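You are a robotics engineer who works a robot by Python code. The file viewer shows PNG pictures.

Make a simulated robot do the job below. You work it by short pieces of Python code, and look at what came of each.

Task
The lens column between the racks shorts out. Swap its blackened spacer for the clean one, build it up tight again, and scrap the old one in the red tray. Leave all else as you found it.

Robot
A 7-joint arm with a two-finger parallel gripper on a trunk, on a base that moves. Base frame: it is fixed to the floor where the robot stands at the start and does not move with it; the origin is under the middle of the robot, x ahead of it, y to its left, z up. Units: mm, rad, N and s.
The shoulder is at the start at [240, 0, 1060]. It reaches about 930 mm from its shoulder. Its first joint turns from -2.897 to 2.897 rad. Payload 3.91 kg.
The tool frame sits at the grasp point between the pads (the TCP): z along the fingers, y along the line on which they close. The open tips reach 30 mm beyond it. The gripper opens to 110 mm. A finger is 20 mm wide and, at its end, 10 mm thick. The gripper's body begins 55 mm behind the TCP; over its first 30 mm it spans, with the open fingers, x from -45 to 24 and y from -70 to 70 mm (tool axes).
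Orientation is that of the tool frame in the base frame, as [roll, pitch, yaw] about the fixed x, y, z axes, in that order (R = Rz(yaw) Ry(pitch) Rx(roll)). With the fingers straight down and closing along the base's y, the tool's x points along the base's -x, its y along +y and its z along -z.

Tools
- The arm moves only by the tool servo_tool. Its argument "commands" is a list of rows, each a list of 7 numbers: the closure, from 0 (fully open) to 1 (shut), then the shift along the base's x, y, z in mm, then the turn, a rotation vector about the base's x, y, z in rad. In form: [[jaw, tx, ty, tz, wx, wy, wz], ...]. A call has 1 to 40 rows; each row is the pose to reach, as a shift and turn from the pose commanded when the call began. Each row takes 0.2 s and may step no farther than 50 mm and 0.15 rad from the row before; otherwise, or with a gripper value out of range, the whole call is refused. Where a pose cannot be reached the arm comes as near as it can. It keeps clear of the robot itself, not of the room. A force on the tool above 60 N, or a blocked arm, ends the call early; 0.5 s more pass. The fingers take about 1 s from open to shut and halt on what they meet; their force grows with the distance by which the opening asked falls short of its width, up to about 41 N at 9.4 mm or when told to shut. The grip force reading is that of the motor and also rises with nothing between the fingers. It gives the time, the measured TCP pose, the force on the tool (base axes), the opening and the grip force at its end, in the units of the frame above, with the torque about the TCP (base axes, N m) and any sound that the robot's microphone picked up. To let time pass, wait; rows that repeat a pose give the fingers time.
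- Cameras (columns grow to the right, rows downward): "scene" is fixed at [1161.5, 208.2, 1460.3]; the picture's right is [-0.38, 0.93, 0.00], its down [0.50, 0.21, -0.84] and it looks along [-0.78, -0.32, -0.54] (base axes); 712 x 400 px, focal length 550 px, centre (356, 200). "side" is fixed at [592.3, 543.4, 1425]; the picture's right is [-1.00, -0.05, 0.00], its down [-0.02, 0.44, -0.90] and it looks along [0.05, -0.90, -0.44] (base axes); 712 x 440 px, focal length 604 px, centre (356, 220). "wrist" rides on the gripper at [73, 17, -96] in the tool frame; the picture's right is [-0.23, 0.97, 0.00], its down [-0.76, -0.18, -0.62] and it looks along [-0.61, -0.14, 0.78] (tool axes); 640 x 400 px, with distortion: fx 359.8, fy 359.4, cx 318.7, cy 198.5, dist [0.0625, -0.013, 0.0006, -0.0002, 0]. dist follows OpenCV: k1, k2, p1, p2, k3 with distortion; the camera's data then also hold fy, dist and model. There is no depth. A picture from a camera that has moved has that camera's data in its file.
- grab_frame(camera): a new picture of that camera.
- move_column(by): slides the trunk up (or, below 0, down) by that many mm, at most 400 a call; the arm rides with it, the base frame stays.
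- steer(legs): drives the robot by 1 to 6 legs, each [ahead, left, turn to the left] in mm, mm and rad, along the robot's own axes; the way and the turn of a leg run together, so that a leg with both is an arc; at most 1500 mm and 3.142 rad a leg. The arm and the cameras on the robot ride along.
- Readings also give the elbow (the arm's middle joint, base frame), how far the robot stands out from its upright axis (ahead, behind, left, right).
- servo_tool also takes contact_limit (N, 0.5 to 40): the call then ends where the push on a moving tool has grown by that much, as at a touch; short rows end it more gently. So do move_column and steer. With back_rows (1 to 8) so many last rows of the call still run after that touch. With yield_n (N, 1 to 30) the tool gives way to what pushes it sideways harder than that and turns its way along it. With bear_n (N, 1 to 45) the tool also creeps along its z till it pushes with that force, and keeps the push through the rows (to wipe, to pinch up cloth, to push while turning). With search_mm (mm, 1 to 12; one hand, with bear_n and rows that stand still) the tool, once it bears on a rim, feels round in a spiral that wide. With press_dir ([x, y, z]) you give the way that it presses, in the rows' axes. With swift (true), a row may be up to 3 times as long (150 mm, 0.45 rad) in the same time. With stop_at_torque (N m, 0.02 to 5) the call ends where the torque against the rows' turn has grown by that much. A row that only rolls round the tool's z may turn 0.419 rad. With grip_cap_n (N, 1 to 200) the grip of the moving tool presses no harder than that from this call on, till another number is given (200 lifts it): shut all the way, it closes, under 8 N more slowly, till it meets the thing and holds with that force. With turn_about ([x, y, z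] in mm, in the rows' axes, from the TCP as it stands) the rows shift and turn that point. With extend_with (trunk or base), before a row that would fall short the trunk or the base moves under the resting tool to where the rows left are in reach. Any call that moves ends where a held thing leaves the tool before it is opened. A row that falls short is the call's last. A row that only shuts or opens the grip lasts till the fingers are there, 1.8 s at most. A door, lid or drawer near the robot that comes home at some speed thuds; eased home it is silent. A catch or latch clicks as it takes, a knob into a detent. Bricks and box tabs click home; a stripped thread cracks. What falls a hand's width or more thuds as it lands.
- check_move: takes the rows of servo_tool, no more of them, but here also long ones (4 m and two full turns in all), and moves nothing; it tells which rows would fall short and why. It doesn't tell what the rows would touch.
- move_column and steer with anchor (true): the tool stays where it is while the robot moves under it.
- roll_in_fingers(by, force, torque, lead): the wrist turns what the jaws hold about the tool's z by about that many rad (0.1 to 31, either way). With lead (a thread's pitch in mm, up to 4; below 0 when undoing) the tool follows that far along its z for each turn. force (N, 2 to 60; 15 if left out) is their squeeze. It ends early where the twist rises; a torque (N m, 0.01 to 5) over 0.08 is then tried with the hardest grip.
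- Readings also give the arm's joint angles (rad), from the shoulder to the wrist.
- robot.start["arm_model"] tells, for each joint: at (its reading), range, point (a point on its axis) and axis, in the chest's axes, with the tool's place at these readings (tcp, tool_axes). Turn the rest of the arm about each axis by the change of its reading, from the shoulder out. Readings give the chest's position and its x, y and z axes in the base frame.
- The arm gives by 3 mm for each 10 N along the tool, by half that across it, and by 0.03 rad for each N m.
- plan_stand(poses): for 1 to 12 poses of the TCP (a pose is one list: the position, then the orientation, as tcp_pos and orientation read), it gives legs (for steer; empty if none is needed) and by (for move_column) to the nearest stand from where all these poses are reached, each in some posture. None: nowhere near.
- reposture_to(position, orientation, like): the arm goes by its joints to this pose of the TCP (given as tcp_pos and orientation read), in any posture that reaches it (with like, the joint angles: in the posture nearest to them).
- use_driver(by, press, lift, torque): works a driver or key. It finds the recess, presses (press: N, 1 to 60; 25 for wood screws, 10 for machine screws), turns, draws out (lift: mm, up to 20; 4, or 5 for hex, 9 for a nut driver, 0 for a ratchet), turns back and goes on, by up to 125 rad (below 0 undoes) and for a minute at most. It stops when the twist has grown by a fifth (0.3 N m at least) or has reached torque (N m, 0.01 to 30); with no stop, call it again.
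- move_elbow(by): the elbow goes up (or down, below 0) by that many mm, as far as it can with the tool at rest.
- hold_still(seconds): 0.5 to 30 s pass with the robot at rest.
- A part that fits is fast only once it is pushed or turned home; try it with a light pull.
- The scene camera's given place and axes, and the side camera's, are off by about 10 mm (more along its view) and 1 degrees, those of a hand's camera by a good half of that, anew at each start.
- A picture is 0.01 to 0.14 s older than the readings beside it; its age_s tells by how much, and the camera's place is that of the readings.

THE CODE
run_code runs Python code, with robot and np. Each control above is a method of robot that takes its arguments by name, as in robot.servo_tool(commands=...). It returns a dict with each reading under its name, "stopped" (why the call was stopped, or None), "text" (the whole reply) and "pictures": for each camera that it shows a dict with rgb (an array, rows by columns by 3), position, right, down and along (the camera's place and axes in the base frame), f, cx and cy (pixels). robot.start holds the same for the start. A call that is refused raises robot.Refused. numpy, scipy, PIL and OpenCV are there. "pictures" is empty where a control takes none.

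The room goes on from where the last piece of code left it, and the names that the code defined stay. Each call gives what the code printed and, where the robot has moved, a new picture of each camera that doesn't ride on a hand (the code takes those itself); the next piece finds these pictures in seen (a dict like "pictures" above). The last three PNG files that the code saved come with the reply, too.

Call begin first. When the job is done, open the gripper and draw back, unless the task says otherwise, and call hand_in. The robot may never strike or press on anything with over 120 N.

Request:
begin()

```text
The code runs in /workdir/runs/start0.
clock: 0.0
tcp_pos: [496.5, 121.5, 1198.9]
orientation: [-3.141, 0.0, -3.142]
contact_force: [-1.0, -0.1, -0.6]
ft_torque: [0.02, 0.0, 0.0]
opening: 110.0
gripper_force: 0.1
joint angles: [0.728, 1.983, -0.766, 2.012, -0.78, 2.011, -1.496]
elbow: [493.8, -194.9, 1230.3]
trunk travel left (down, up): [-575.0, 107.0]
robot x, y, heading: [1.6, 0.5, 0.001]
stands out: [573.0, 340.0, 340.0, 340.0]
chest position: [139.9, -0.2, 1059.2]
chest axes: [[1.0, 0.0, 0.0], [0.0, 1.0, 0.0], [0.0, 0.0, 1.0]]
at 0 s; pictures: scene, side
```

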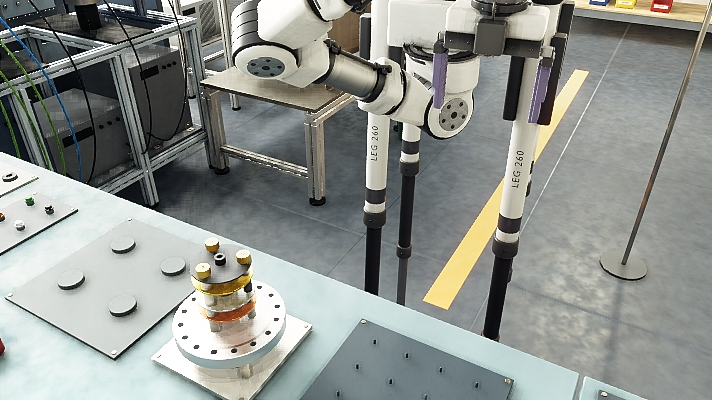

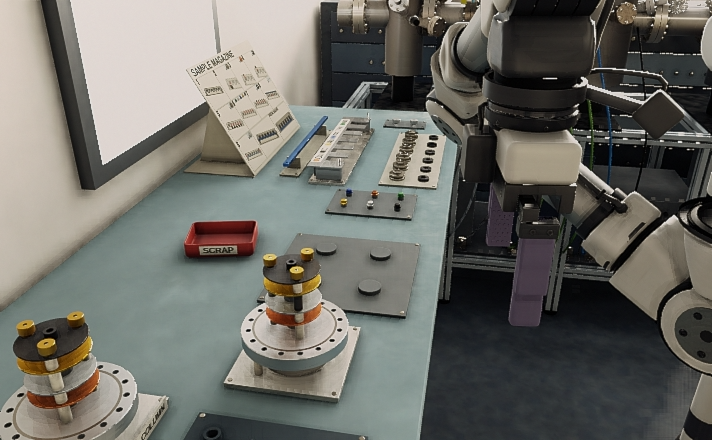

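```python
from PIL import Image
import numpy as np
print(robot.start.keys())
print(robot.start['arm_model'])
def save(p,name,s=2,box=None):
    im=Image.fromarray(p['rgb'])
    if box: im=im.crop(box)
    im=im.resize((int(im.width*s),int(im.height*s)),Image.LANCZOS); im.save(name)
P=robot.start['pictures']
for k,v in P.items(): print(k,{a:b for a,b in v.items() if a!='rgb'})
save(P['scene'],'a.png',2); save(P['side'],'b.png',2)
w=robot.grab_frame(camera='wrist'); print(w['text']); print({a:b for a,b in w['pictures']['wrist'].items() if a!='rgb'})
save(w['pictures']['wrist'],'c.png',2)
```

```text
dict_keys(['stopped', 'text', 'clock', 'tcp_pos', 'orientation', 'contact_force', 'ft_torque', 'opening', 'gripper_force', 'joint angles', 'elbow', 'trunk travel left (down, up)', 'robot x, y, heading', 'stands out', 'chest position', 'chest axes', 'pictures', 'arm_model'])
{'at': [0.72867, 1.98287, -0.7669, 2.01236, -0.77981, 2.00992, -1.49505], 'range': [[-2.86234, 2.86234], [-1.15192, 2.16421], [-2.56563, 2.56563], [0.03491, 2.56563], [-2.86234, 2.86234], [-2.00713, 2.00713], [-3.00197, 3.00197]], 'point': [[100.0, 0.0, 100.0], [100.0, 0.0, 0.0], [173.8, -65.9, 43.2], [354.8, -194.6, 167.4], [372.4, -99.4, 239.2], [355.5, 121.5, 343.3], [355.6, 121.5, 273.3]], 'axis': [[0.0, 0.0, -1.0], [-0.6659, -0.7461, 0.0], [0.6836, -0.6101, 0.4004], [-0.6868, -0.3522, 0.6359], [-0.0689, 0.9024, 0.4253], [-0.9971, -0.0759, -0.0006], [0.0006, 0.0002, -1.0]], 'slides': [False, False, False, False, False, False, False], 'tcp': [355.7, 121.5, 138.3], 'tool_axes': [[-1.0, -0.0002, -0.0006], [-0.0002, 1.0, 0.0002], [0.0006, 0.0002, -1.0]]}
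scene {'position': array([1161.5,  208.2, 1460.3]), 'right': array([-0.3793,  0.9253,  0.    ]), 'down': array([ 0.5018,  0.2057, -0.8402]), 'along': array([-0.7774, -0.3187, -0.5423]), 'f': 549.5, 'cx': 356.0, 'cy': 200.0, 'age_s': 0.107}
wrist {'position': array([ 421.5,  138.2, 1294.9]), 'right': array([0.2282, 0.9736, 0.0017]), 'down': array([ 0.7618, -0.1797,  0.6223]), 'along': array([ 0.6062, -0.1406, -0.7827]), 'f': 359.8, 'cx': 318.7, 'cy': 198.5, 'fy': 359.4, 'dist': array([ 0.0625, -0.013 ,  0.0006, -0.0002,  0.    ]), 'model': 'radial', 'age_s': 0.124}
side {'position': array([ 592.3,  543.4, 1425. ]), 'right': array([-0.9985, -0.0542,  0.    ]), 'down': array([-0.0237,  0.4357, -0.8998]), 'along': array([ 0.0488, -0.8985, -0.4363]), 'f': 604.4, 'cx': 356.0, 'cy': 220.0, 'age_s': 0.124}
taken
{'position': array([ 421.5,  138.2, 1294.9]), 'right': array([0.2282, 0.9736, 0.0017]), 'down': array([ 0.7618, -0.1797,  0.6223]), 'along': array([ 0.6062, -0.1406, -0.7827]), 'f': 359.8, 'cx': 318.7, 'cy': 198.5, 'fy': 359.4, 'dist': array([ 0.0625, -0.013 ,  0.0006, -0.0002,  0.    ]), 'model': 'radial', 'age_s': 0.124}
at 0 s; pictures: a.png, b.png, c.png
```

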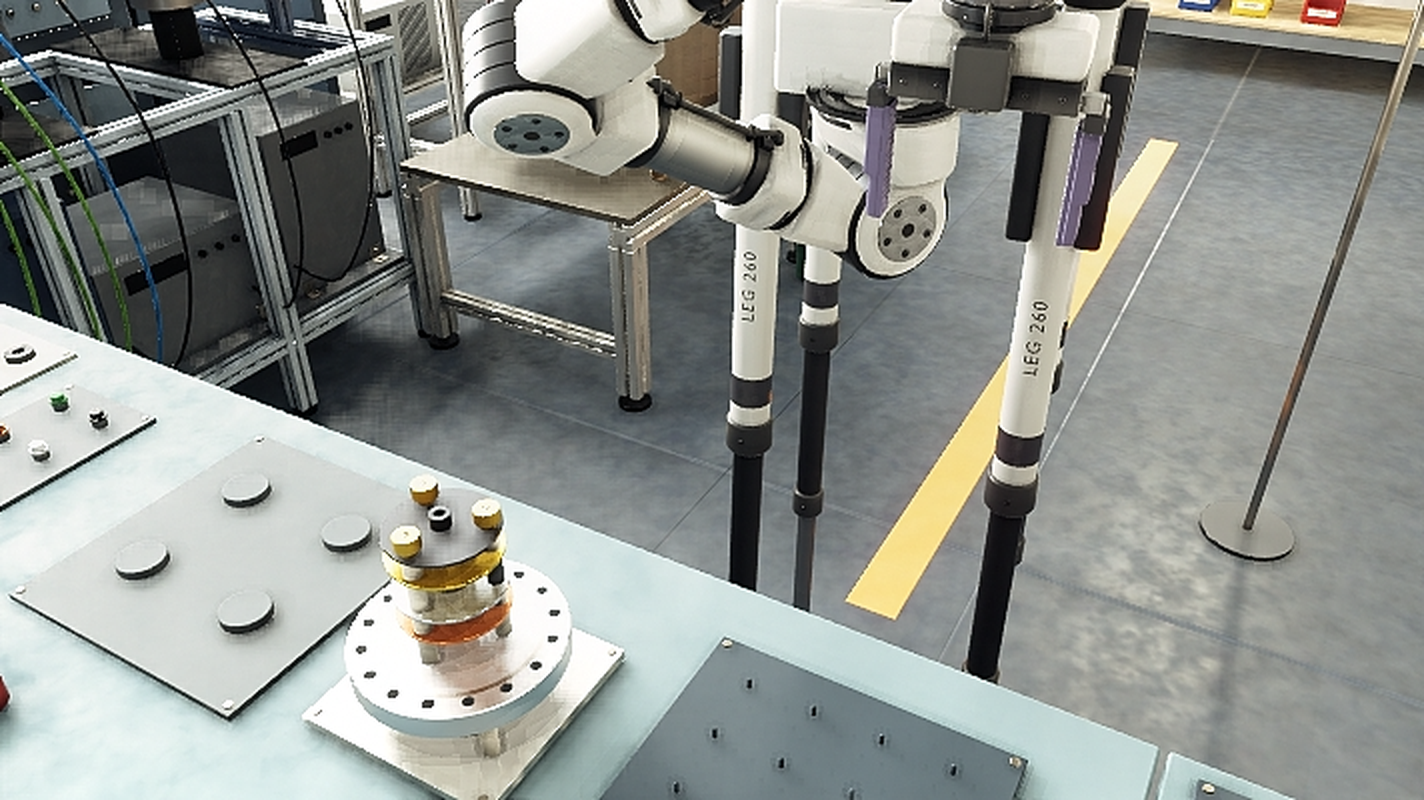

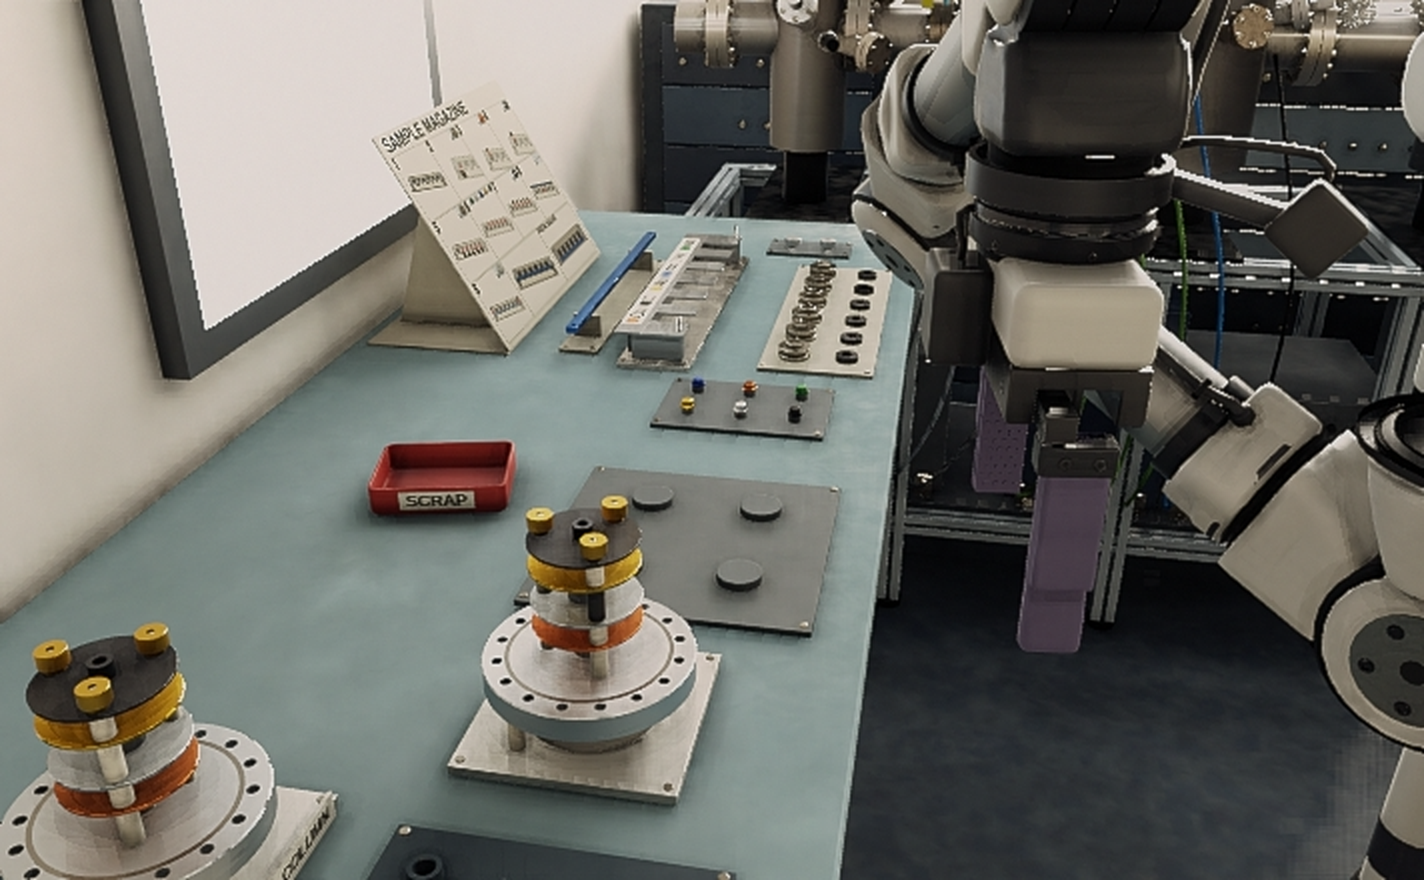

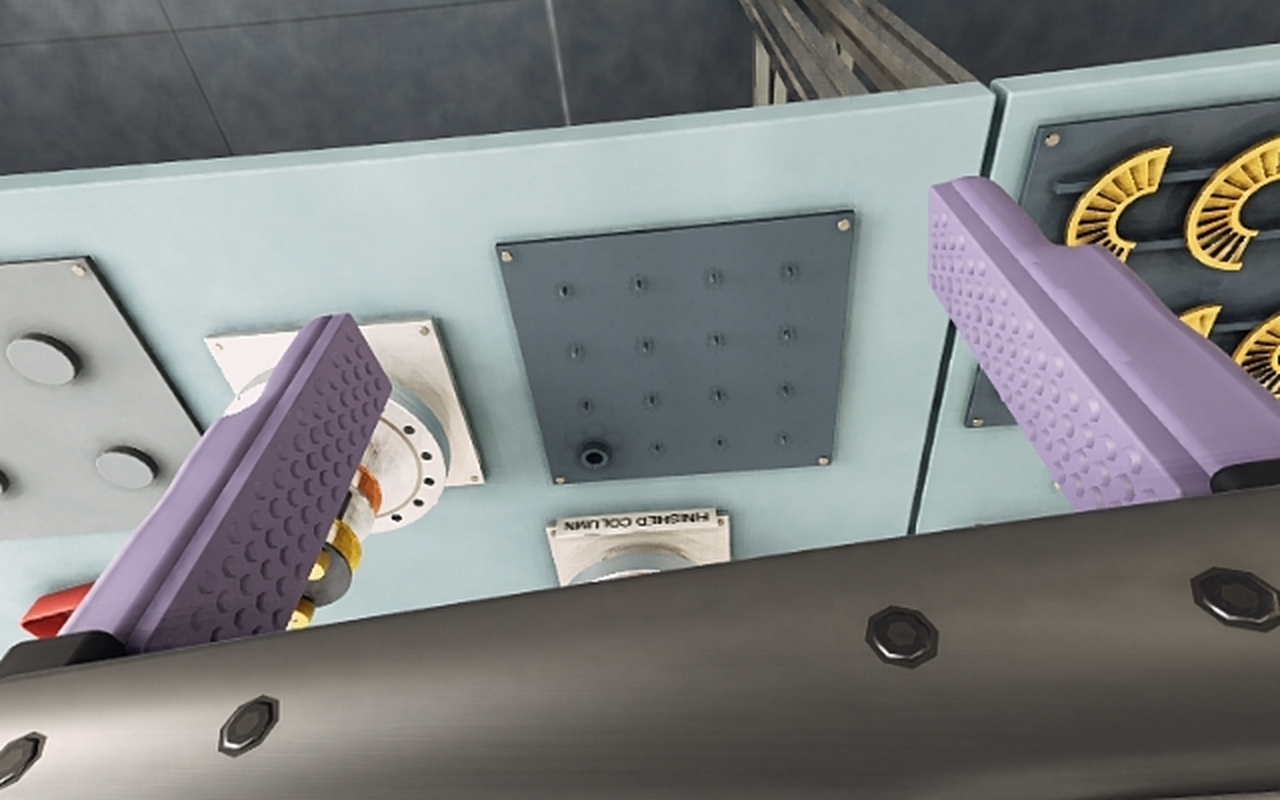

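```python
import cv2
from scipy.spatial.transform import Rotation as Rot
def ray(p,u,v):
    if 'dist' in p:
        K=np.array([[p['f'],0,p['cx']],[0,p['fy'],p['cy']],[0,0,1]])
        x,y=cv2.undistortPoints(np.array([[[u,v]]],float),K,np.array(p['dist']))[0,0]
    else: x,y=(u-p['cx'])/p['f'],(v-p['cy'])/p['f']
    d=p['along']+x*p['right']+y*p['down']
    return np.array(p['position'],float),d/np.linalg.norm(d)
def tri(*obs):
    A=np.zeros((3,3));b=np.zeros(3);rs=[]
    for p,u,v in obs:
        o,d=ray(p,u,v);M=np.eye(3)-np.outer(d,d);A+=M;b+=M@o;rs.append((o,M))
    X=np.linalg.solve(A,b)
    return X.round(1),[round(float(np.linalg.norm(M@(X-o))),1) for o,M in rs]
def onz(p,u,v,z):
    o,d=ray(p,u,v);return (o+d*(z-o[2])/d[2]).round(1)
def proj(p,X):
    d=np.array(X,float)-p['position'];x=d@p['right']/(d@p['along']);y=d@p['down']/(d@p['along'])
    if 'dist' in p:
        k1,k2,p1,p2,k3=p['dist'];r=x*x+y*y;g=1+k1*r+k2*r*r
        x,y=x*g+2*p1*x*y+p2*(r+2*x*x),y*g+p1*(r+2*y*y)+2*p2*x*y
        return np.array([p['f']*x+p['cx'],p['fy']*y+p['cy']])
    return np.array([p['f']*x+p['cx'],p['f']*y+p['cy']])
sc,sd,w0=P['scene'],P['side'],w['pictures']['wrist']
print('hub',tri((sc,220,258),(sd,291,262)))
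print('nut',tri((sc,243.5,255),(sd,296.5,271)))
print('nut',tri((sc,212,243),(sd,307,251)))
print('nut',tri((sc,203,269),(sd,270,257)))
print('basecorner',tri((sc,308,326.5),(sd,334,393),(w0,212,165)))
print('rackcorner',tri((sc,363,321.5),(sd,362,437),(w0,253,128.5)))
save(sc,'a.png',6,(140,220,330,400)); save(sd,'b.png',6,(210,230,380,410)); save(sd,'c.png',6,(0,300,240,440))
```

```text
hub (array([ 718.6, -161.3, 1017.3]), [0.1, 0.1])
nut (array([ 706.7, -133.1, 1021. ]), [0.6, 0.6])
nut (array([ 699.9, -185.8, 1021.2]), [0.3, 0.3])
nut (array([ 748.1, -165.8, 1021.1]), [0.6, 0.6])
basecorner (array([656.9, -72. , 870.8]), [2.2, 2.2, 2.9])
rackcorner (array([6.167e+02, 6.000e-01, 8.697e+02]), [4.3, 2.2, 4.6])
at 0 s; pictures: a.png, b.png, c.png
```

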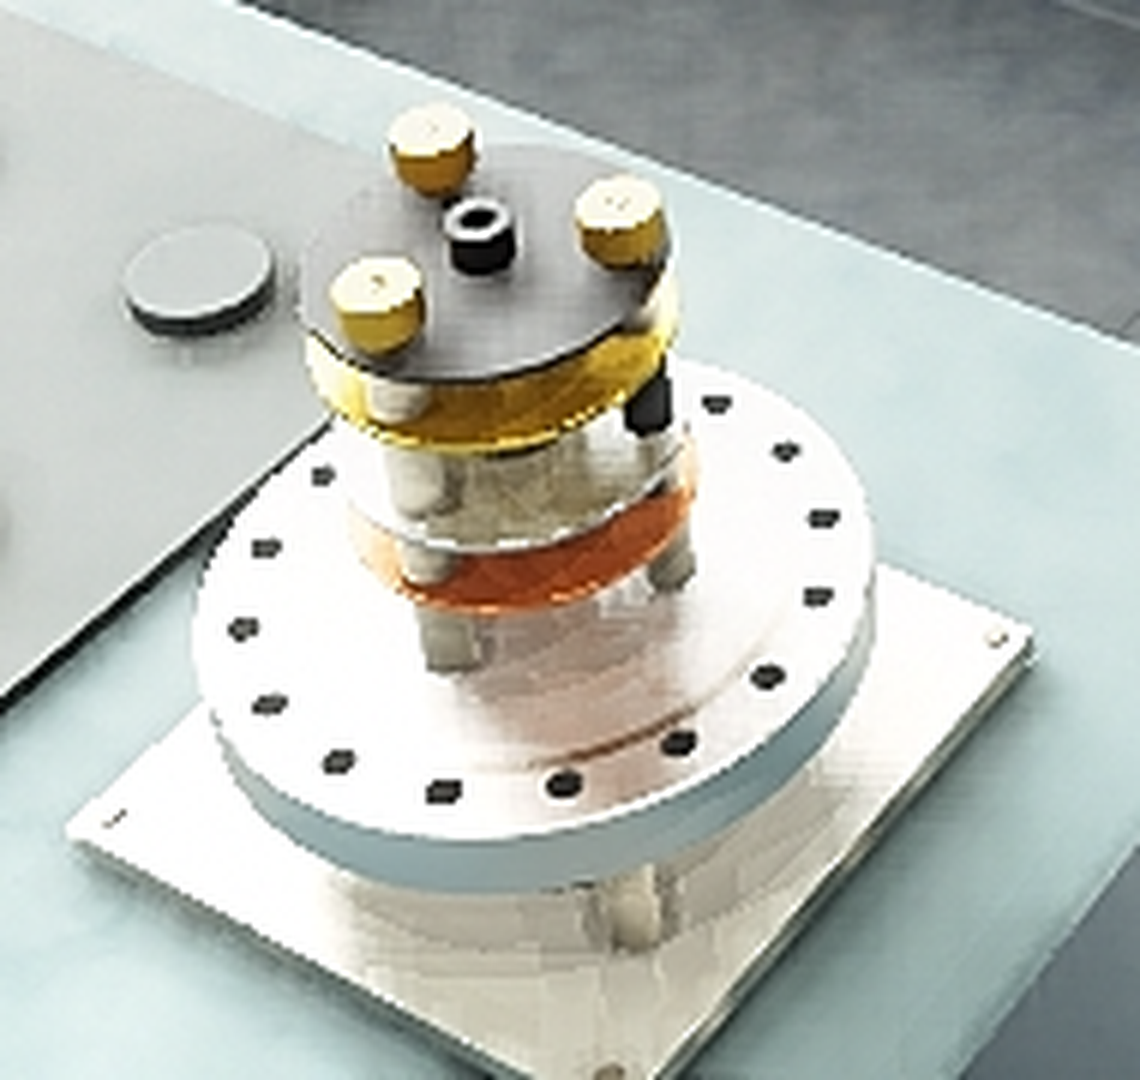

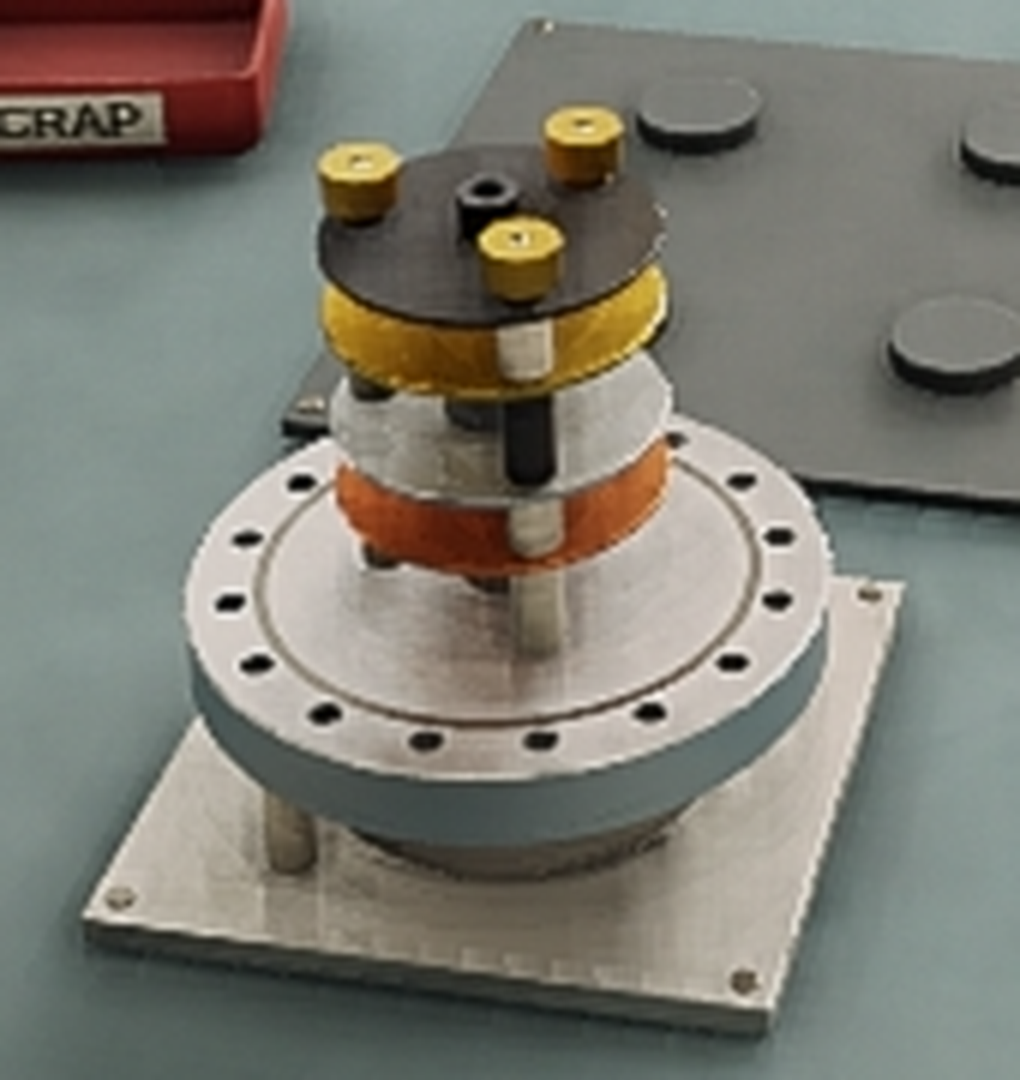

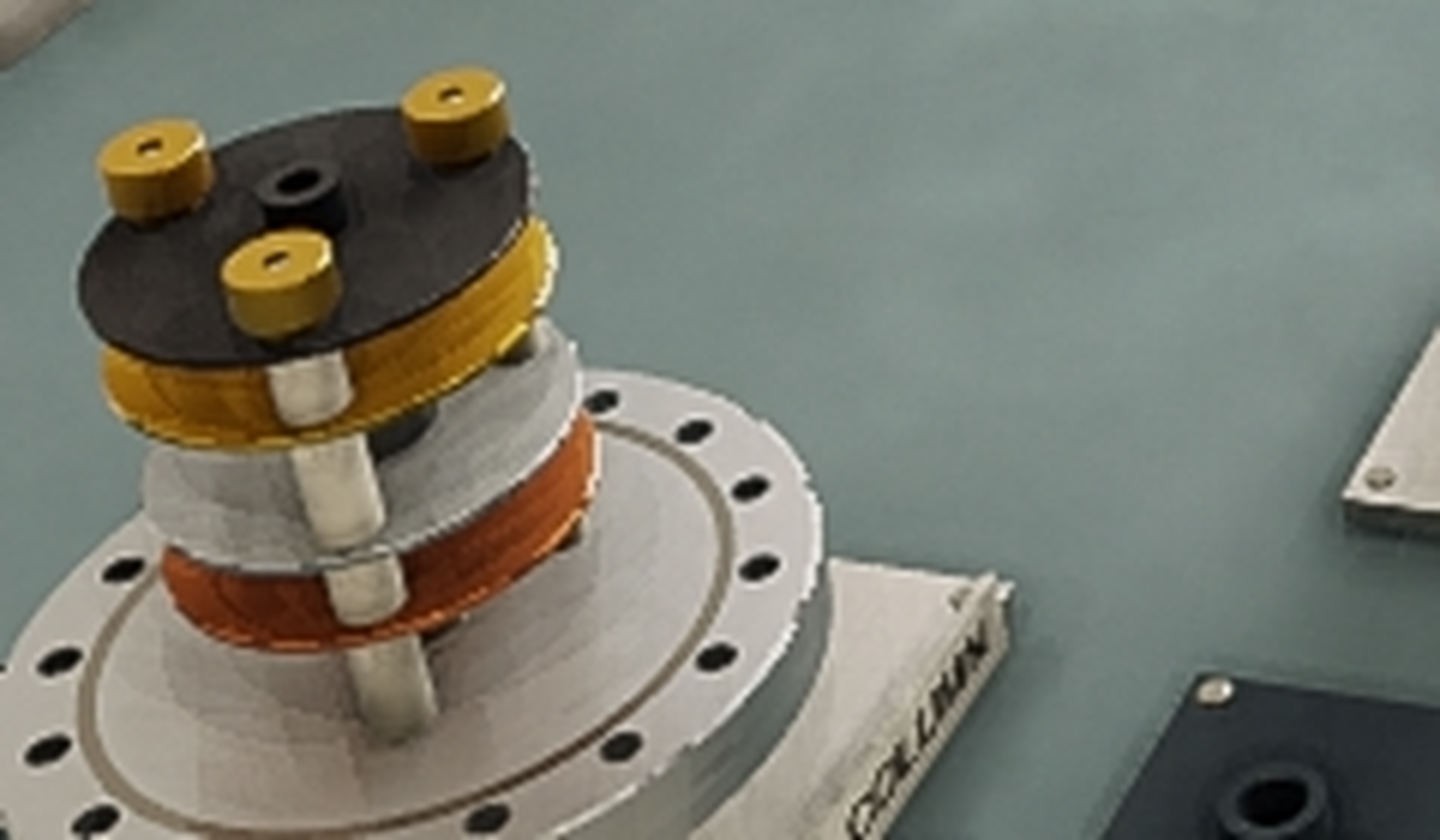

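```python
ST={'r':robot.start}
def Rm(o): return Rot.from_euler('xyz',o)
def Rdown(yaw=0.0): # yaw about base z from the nominal down pose
    return Rot.from_euler('z',yaw)*Rot.from_matrix(np.diag([-1.,1,-1]))
CMD={'p':np.array(robot.start['tcp_pos'],float),'R':Rm(robot.start['orientation']),'j':0.0}
def show(r):
    print('t',r['clock'],'p',r['tcp_pos'],'o',r['orientation'],'F',r['contact_force'],'T',r['ft_torque'],'open',r['opening'],'gf',r['gripper_force'],'stop',r['stopped'])
def sync(r):
    CMD['p']=np.array(r['tcp_pos'],float);CMD['R']=Rm(r['orientation']);ST['r']=r
def rows_to(p,R,j,step=40,astep=0.12,hold=0):
    dp=np.array(p,float)-CMD['p'];dw=(R*CMD['R'].inv()).as_rotvec()
    n=max(1,int(np.ceil(max(np.linalg.norm(dp)/step,np.linalg.norm(dw)/astep))))
    rows=[[j,*(dp*(i/n)),*(dw*(i/n))] for i in range(1,n+1)]
    rows+= [rows[-1]]*hold
    return [[float(x) for x in r] for r in rows]
def go(p=None,R=None,j=None,step=40,astep=0.12,hold=0,quiet=False,**kw):
    p=CMD['p'] if p is None else np.array(p,float);R=CMD['R'] if R is None else R;j=CMD['j'] if j is None else j
    rows=rows_to(p,R,j,step,astep,hold)
    r=robot.servo_tool(commands=rows,**kw);ST['r']=r;CMD['j']=j
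    if r['stopped'] or any(k in kw for k in('bear_n','yield_n')): sync(r);print(r['text'])
    else:
        CMD['p']=p.copy();CMD['R']=R
        if not quiet: show(r)
        if np.linalg.norm(np.array(r['tcp_pos'])-p)>4: print('OFF!',r['text'])
    return r
def cam(c='wrist'): return robot.grab_frame(camera=c)['pictures'][c]
def jaw(mm): return 1-mm/110
print(robot.check_move(commands=rows_to([620,80,1110],Rdown(),0))['text'])
r=go([620,80,1110],Rdown(),0);print(r['text'])
w1=cam();save(w1,'a.png',2)
```

```text
every row is in reach
t 1.4 p [619.6, 79.3, 1109.9] o [-3.141, -0.002, -3.14] F [0.1, 0.1, -0.6] T [-0.02, 0.01, 0.02] open 110.0 gf 0.1 stop None
clock: 1.4
tcp_pos: [619.6, 79.3, 1109.9]
orientation: [-3.141, -0.002, -3.14]
contact_force: [0.1, 0.1, -0.6]
ft_torque: [-0.02, 0.01, 0.02]
opening: 110.0
gripper_force: 0.1
joint angles: [0.864, 1.916, -1.094, 1.943, -1.054, 1.854, -1.904]
elbow: [480.3, -232.9, 1197.9]
joints allow a turn about the tool's z of: [5.061, -1.047]
trunk travel left (down, up): [-575.0, 107.0]
robot x, y, heading: [1.6, 0.5, 0.001]
stands out: [667.0, 340.0, 340.0, 340.0]
chest position: [140.0, -0.1, 1059.5]
chest axes: [[1.0, 0.0, -0.0001], [0.0, 1.0, -0.0001], [0.0001, 0.0001, 1.0]]
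at 1 s; pictures: scene, side, a.png
```

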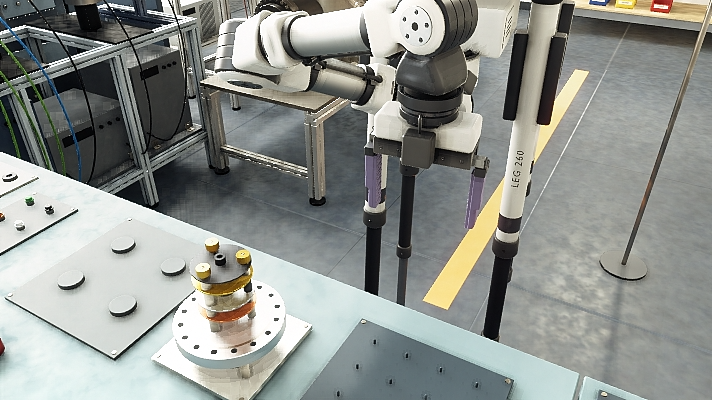

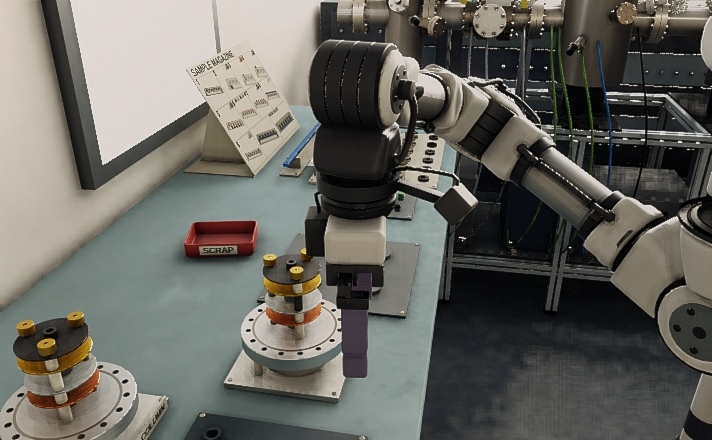

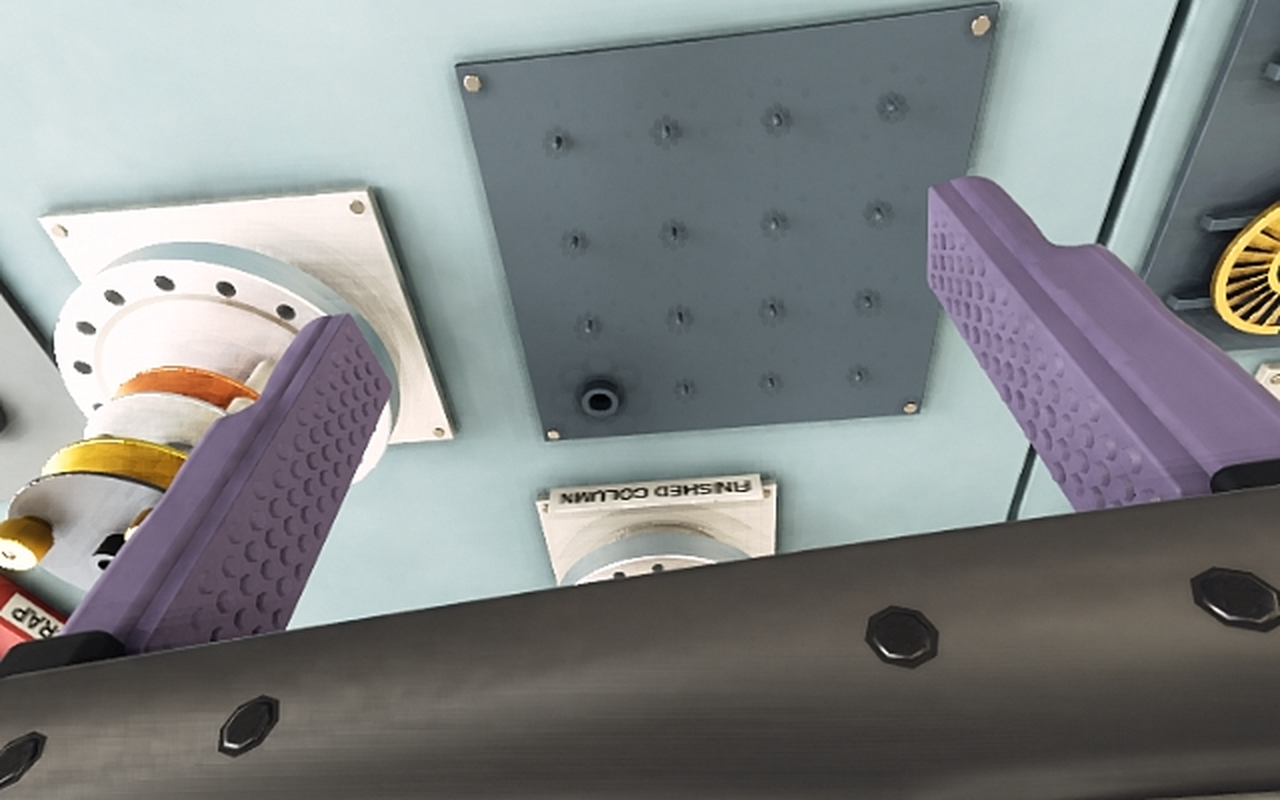

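```python
print('cup',tri((w0,297,228),(w1,300,200),(sd,211,433)))
r=go([720,30,1010],Rdown(),0)
w2=cam();save(w2,'a.png',2)
```

```text
cup (array([793.7,  16.3, 881.3]), [1.6, 0.8, 0.9])
t 2.7 p [720.3, 28.9, 1012.4] o [-3.141, 0.0, -3.14] F [0.4, 0.1, 0.5] T [0.0, 0.04, 0.0] open 110.0 gf 0.1 stop None
at 3 s; pictures: scene, side, a.png
```

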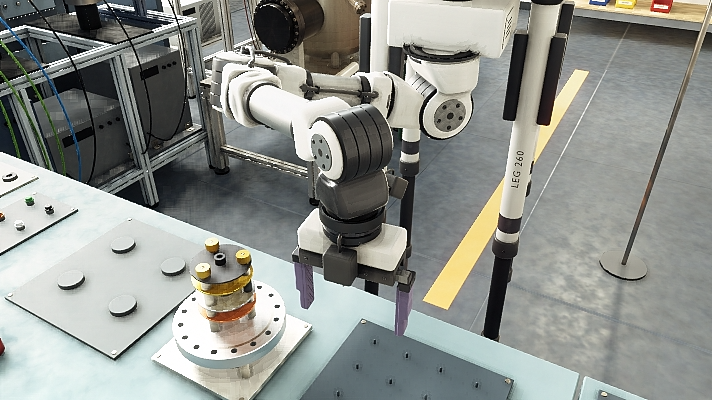

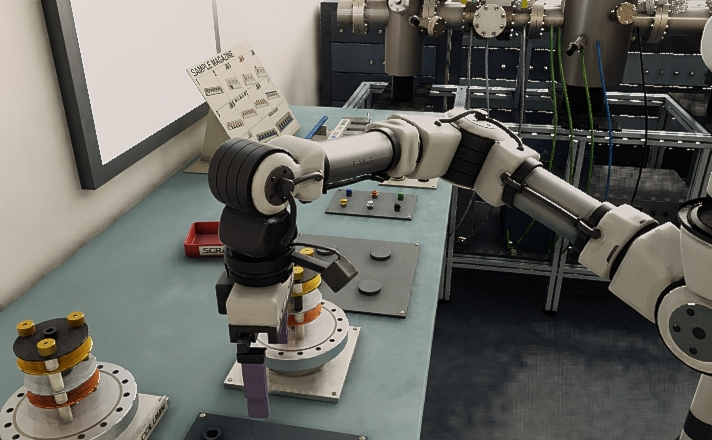

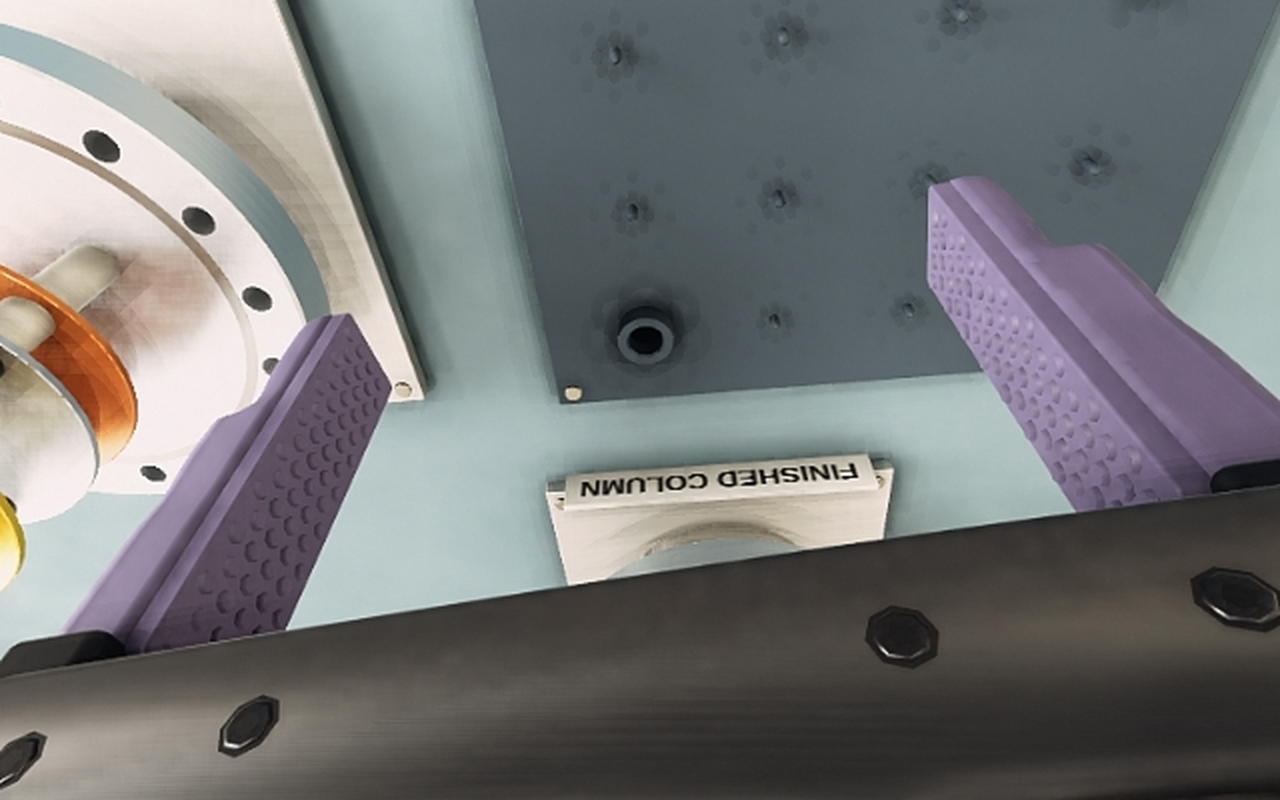

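```python
r=go([700,30,1150],Rdown(),0)
r=go([680,-160,1150],Rdown(),0)
w3=cam();save(w3,'a.png',2)
r=go([700,-350,1150],Rdown(),0)
w4=cam();save(w4,'b.png',2)
print(r['text'])
```

```text
t 4.0 p [700.3, 31.8, 1151.3] o [-3.141, 0.0, -3.142] F [0.4, -0.1, -0.3] T [-0.02, 0.03, -0.01] open 110.0 gf 0.1 stop None
t 5.6 p [679.8, -160.3, 1152.1] o [3.14, 0.001, -3.14] F [0.5, -0.2, 0.3] T [-0.01, -0.01, -0.02] open 110.0 gf 0.0 stop None
t 6.8 p [697.1, -303.4, 1149.8] o [3.14, 0.0, -3.142] F [0.5, 0.5, 0.2] T [0.0, -0.01, 0.03] open 110.0 gf 0.1 stop None
OFF! clock: 6.8
tcp_pos: [697.1, -303.4, 1149.8]
orientation: [3.14, 0.0, -3.142]
contact_force: [0.5, 0.5, 0.2]
ft_torque: [0.0, -0.01, 0.03]
opening: 110.0
gripper_force: 0.1
joint angles: [1.26, 1.911, -1.194, 1.265, -1.328, 2.016, -3.016]
elbow: [374.6, -309.3, 1190.5]
out of reach, approached as far as the arm can: row 4 (row 4: joint 6, 7 at its end (1 is at the shoulder); short by 11.0 mm and 0.0 rad)
joints allow a turn about the tool's z of: [2.094, 0.0]
trunk travel left (down, up): [-575.0, 107.0]
robot x, y, heading: [1.6, 0.5, 0.001]
stands out: [741.0, 340.0, 340.0, 382.0]
chest position: [139.9, -0.1, 1059.0]
chest axes: [[1.0, 0.0001, 0.0], [-0.0001, 1.0, -0.0001], [0.0, 0.0001, 1.0]]
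clock: 6.8
tcp_pos: [697.1, -303.4, 1149.8]
orientation: [3.14, 0.0, -3.142]
contact_force: [0.5, 0.5, 0.2]
ft_torque: [0.0, -0.01, 0.03]
opening: 110.0
gripper_force: 0.1
joint angles: [1.26, 1.911, -1.194, 1.265, -1.328, 2.016, -3.016]
elbow: [374.6, -309.3, 1190.5]
out of reach, approached as far as the arm can: row 4 (row 4: joint 6, 7 at its end (1 is at the shoulder); short by 11.0 mm and 0.0 rad)
joints allow a turn about the tool's z of: [2.094, 0.0]
trunk travel left (down, up): [-575.0, 107.0]
robot x, y, heading: [1.6, 0.5, 0.001]
stands out: [741.0, 340.0, 340.0, 382.0]
chest position: [139.9, -0.1, 1059.0]
chest axes: [[1.0, 0.0001, 0.0], [-0.0001, 1.0, -0.0001], [0.0, 0.0001, 1.0]]
at 7 s; pictures: scene, side, a.png, b.png
```

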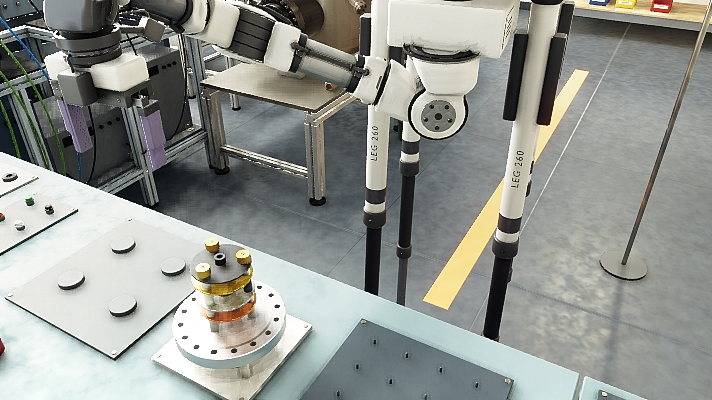

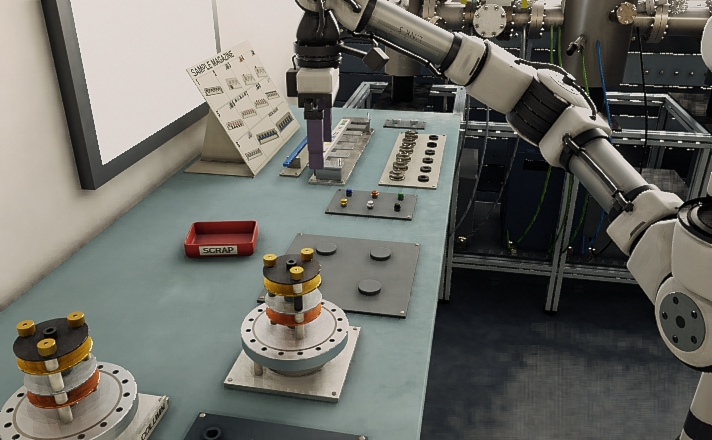

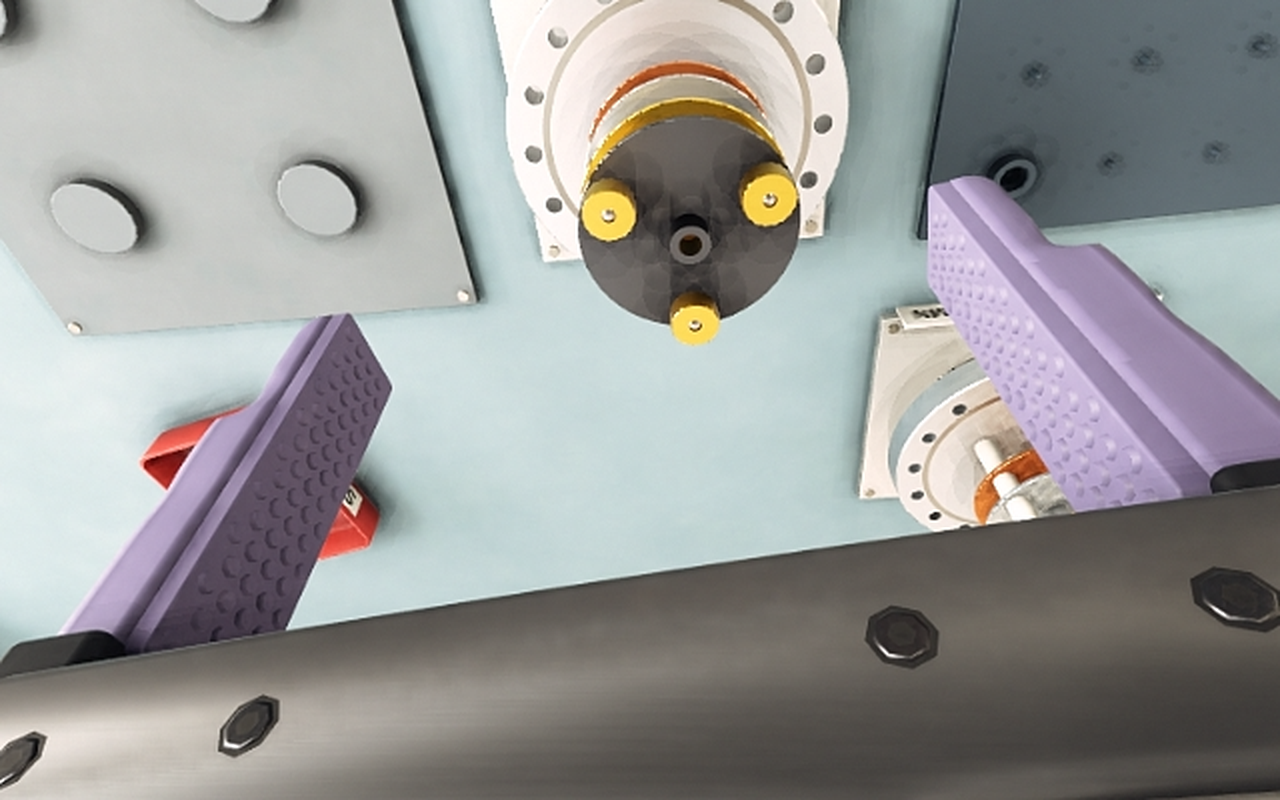

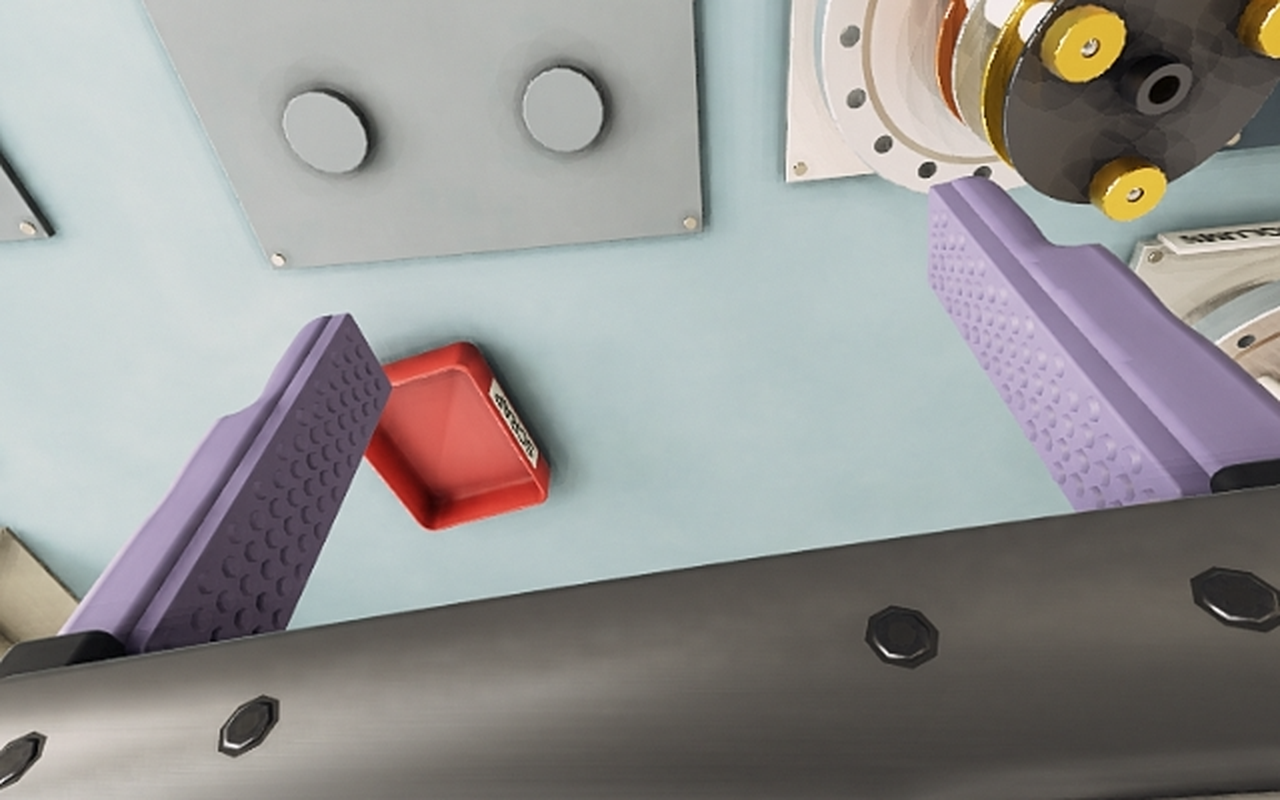

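```python
sync(r)
print(onz(w3,580,146,870),onz(w0,528,243,870),onz(w0,490,262,870))
r=go([680,-100,1150],Rdown(),0)
r=go([760,170,1170],Rdown(),0)
w5=cam();save(w5,'a.png',2)
print(r['text'])
```

```text
[893.7 103.9 870. ] [920.1 374.7 870. ] [955.  317.9 870. ]
t 8.6 p [677.0, -99.4, 1148.7] o [-3.14, 0.0, -3.142] F [-0.1, 0.1, -0.4] T [0.0, -0.04, -0.01] open 110.0 gf 0.0 stop None
t 10.6 p [756.5, 172.2, 1169.5] o [-3.14, -0.002, -3.142] F [0.7, -0.5, 0.4] T [0.0, -0.01, 0.0] open 110.0 gf 0.0 stop None
OFF! clock: 10.6
tcp_pos: [756.5, 172.2, 1169.5]
orientation: [-3.14, -0.002, -3.142]
contact_force: [0.7, -0.5, 0.4]
ft_torque: [0.0, -0.01, 0.0]
opening: 110.0
gripper_force: 0.0
joint angles: [0.393, 2.089, -1.382, 1.23, -1.121, 1.897, -2.178]
elbow: [539.9, -87.0, 1247.4]
joints allow a turn about the tool's z of: [5.061, -0.873]
trunk travel left (down, up): [-575.0, 107.0]
robot x, y, heading: [1.6, 0.5, 0.001]
stands out: [808.0, 340.0, 340.0, 340.0]
chest position: [139.8, -0.5, 1059.6]
chest axes: [[1.0, -0.0001, 0.0002], [0.0001, 1.0, 0.0003], [-0.0002, -0.0003, 1.0]]
clock: 10.6
tcp_pos: [756.5, 172.2, 1169.5]
orientation: [-3.14, -0.002, -3.142]
contact_force: [0.7, -0.5, 0.4]
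ft_torque: [0.0, -0.01, 0.0]
opening: 110.0
gripper_force: 0.0
joint angles: [0.393, 2.089, -1.382, 1.23, -1.121, 1.897, -2.178]
elbow: [539.9, -87.0, 1247.4]
joints allow a turn about the tool's z of: [5.061, -0.873]
trunk travel left (down, up): [-575.0, 107.0]
robot x, y, heading: [1.6, 0.5, 0.001]
stands out: [808.0, 340.0, 340.0, 340.0]
chest position: [139.8, -0.5, 1059.6]
chest axes: [[1.0, -0.0001, 0.0002], [0.0001, 1.0, 0.0003], [-0.0002, -0.0003, 1.0]]
at 11 s; pictures: scene, side, a.png
```

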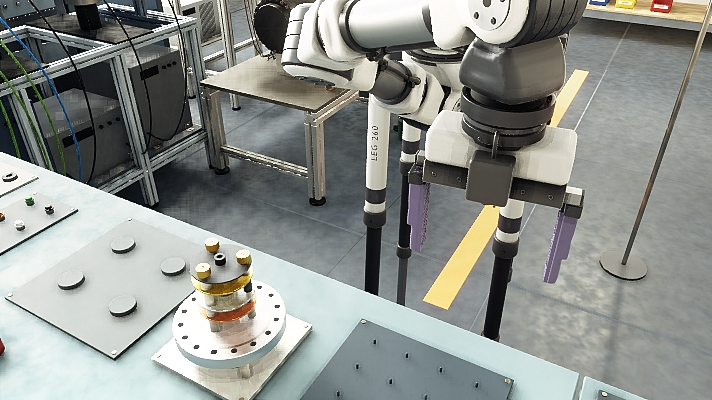

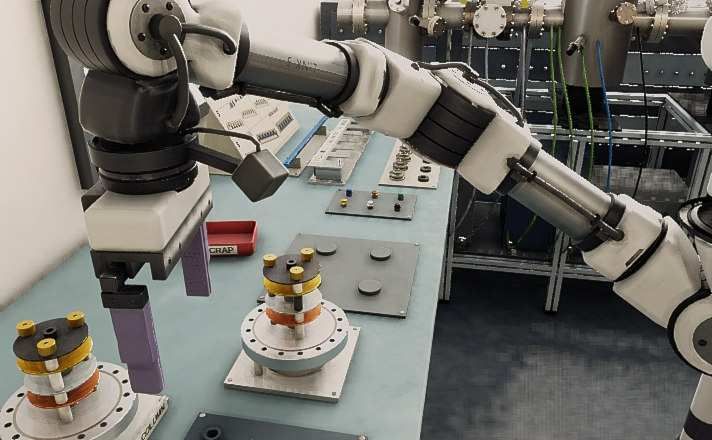

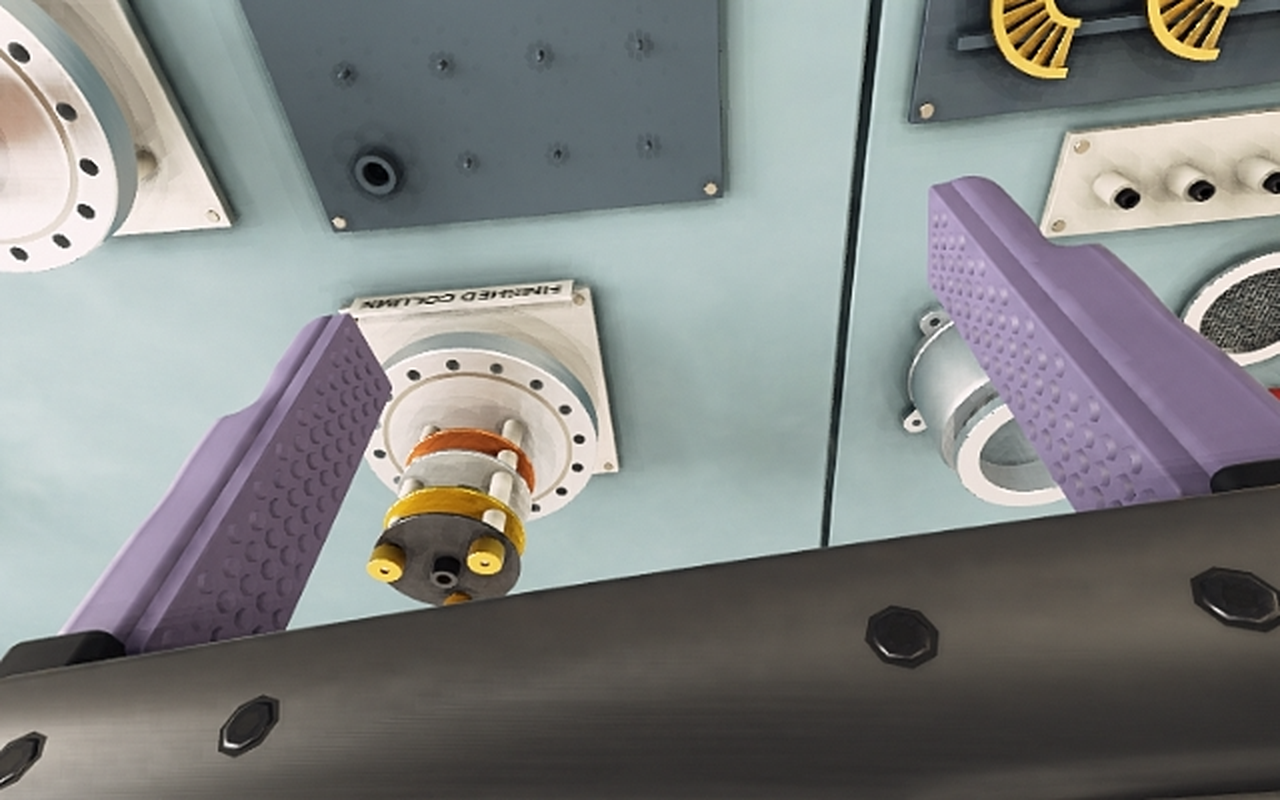

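```python
sync(r)
print(tri((sd,258.5,372.5),(sc,246,375),(w5,74,80)))
save(w5,'a.png',6,(0,30,160,150)); save(w5,'b.png',5,(150,60,330,310)); save(w2,'c.png',10,(290,130,360,200))
```

```text
(array([ 766. , -110.8,  867.9]), [2.6, 1.5, 3.4])
at 11 s; pictures: a.png, b.png, c.png
```

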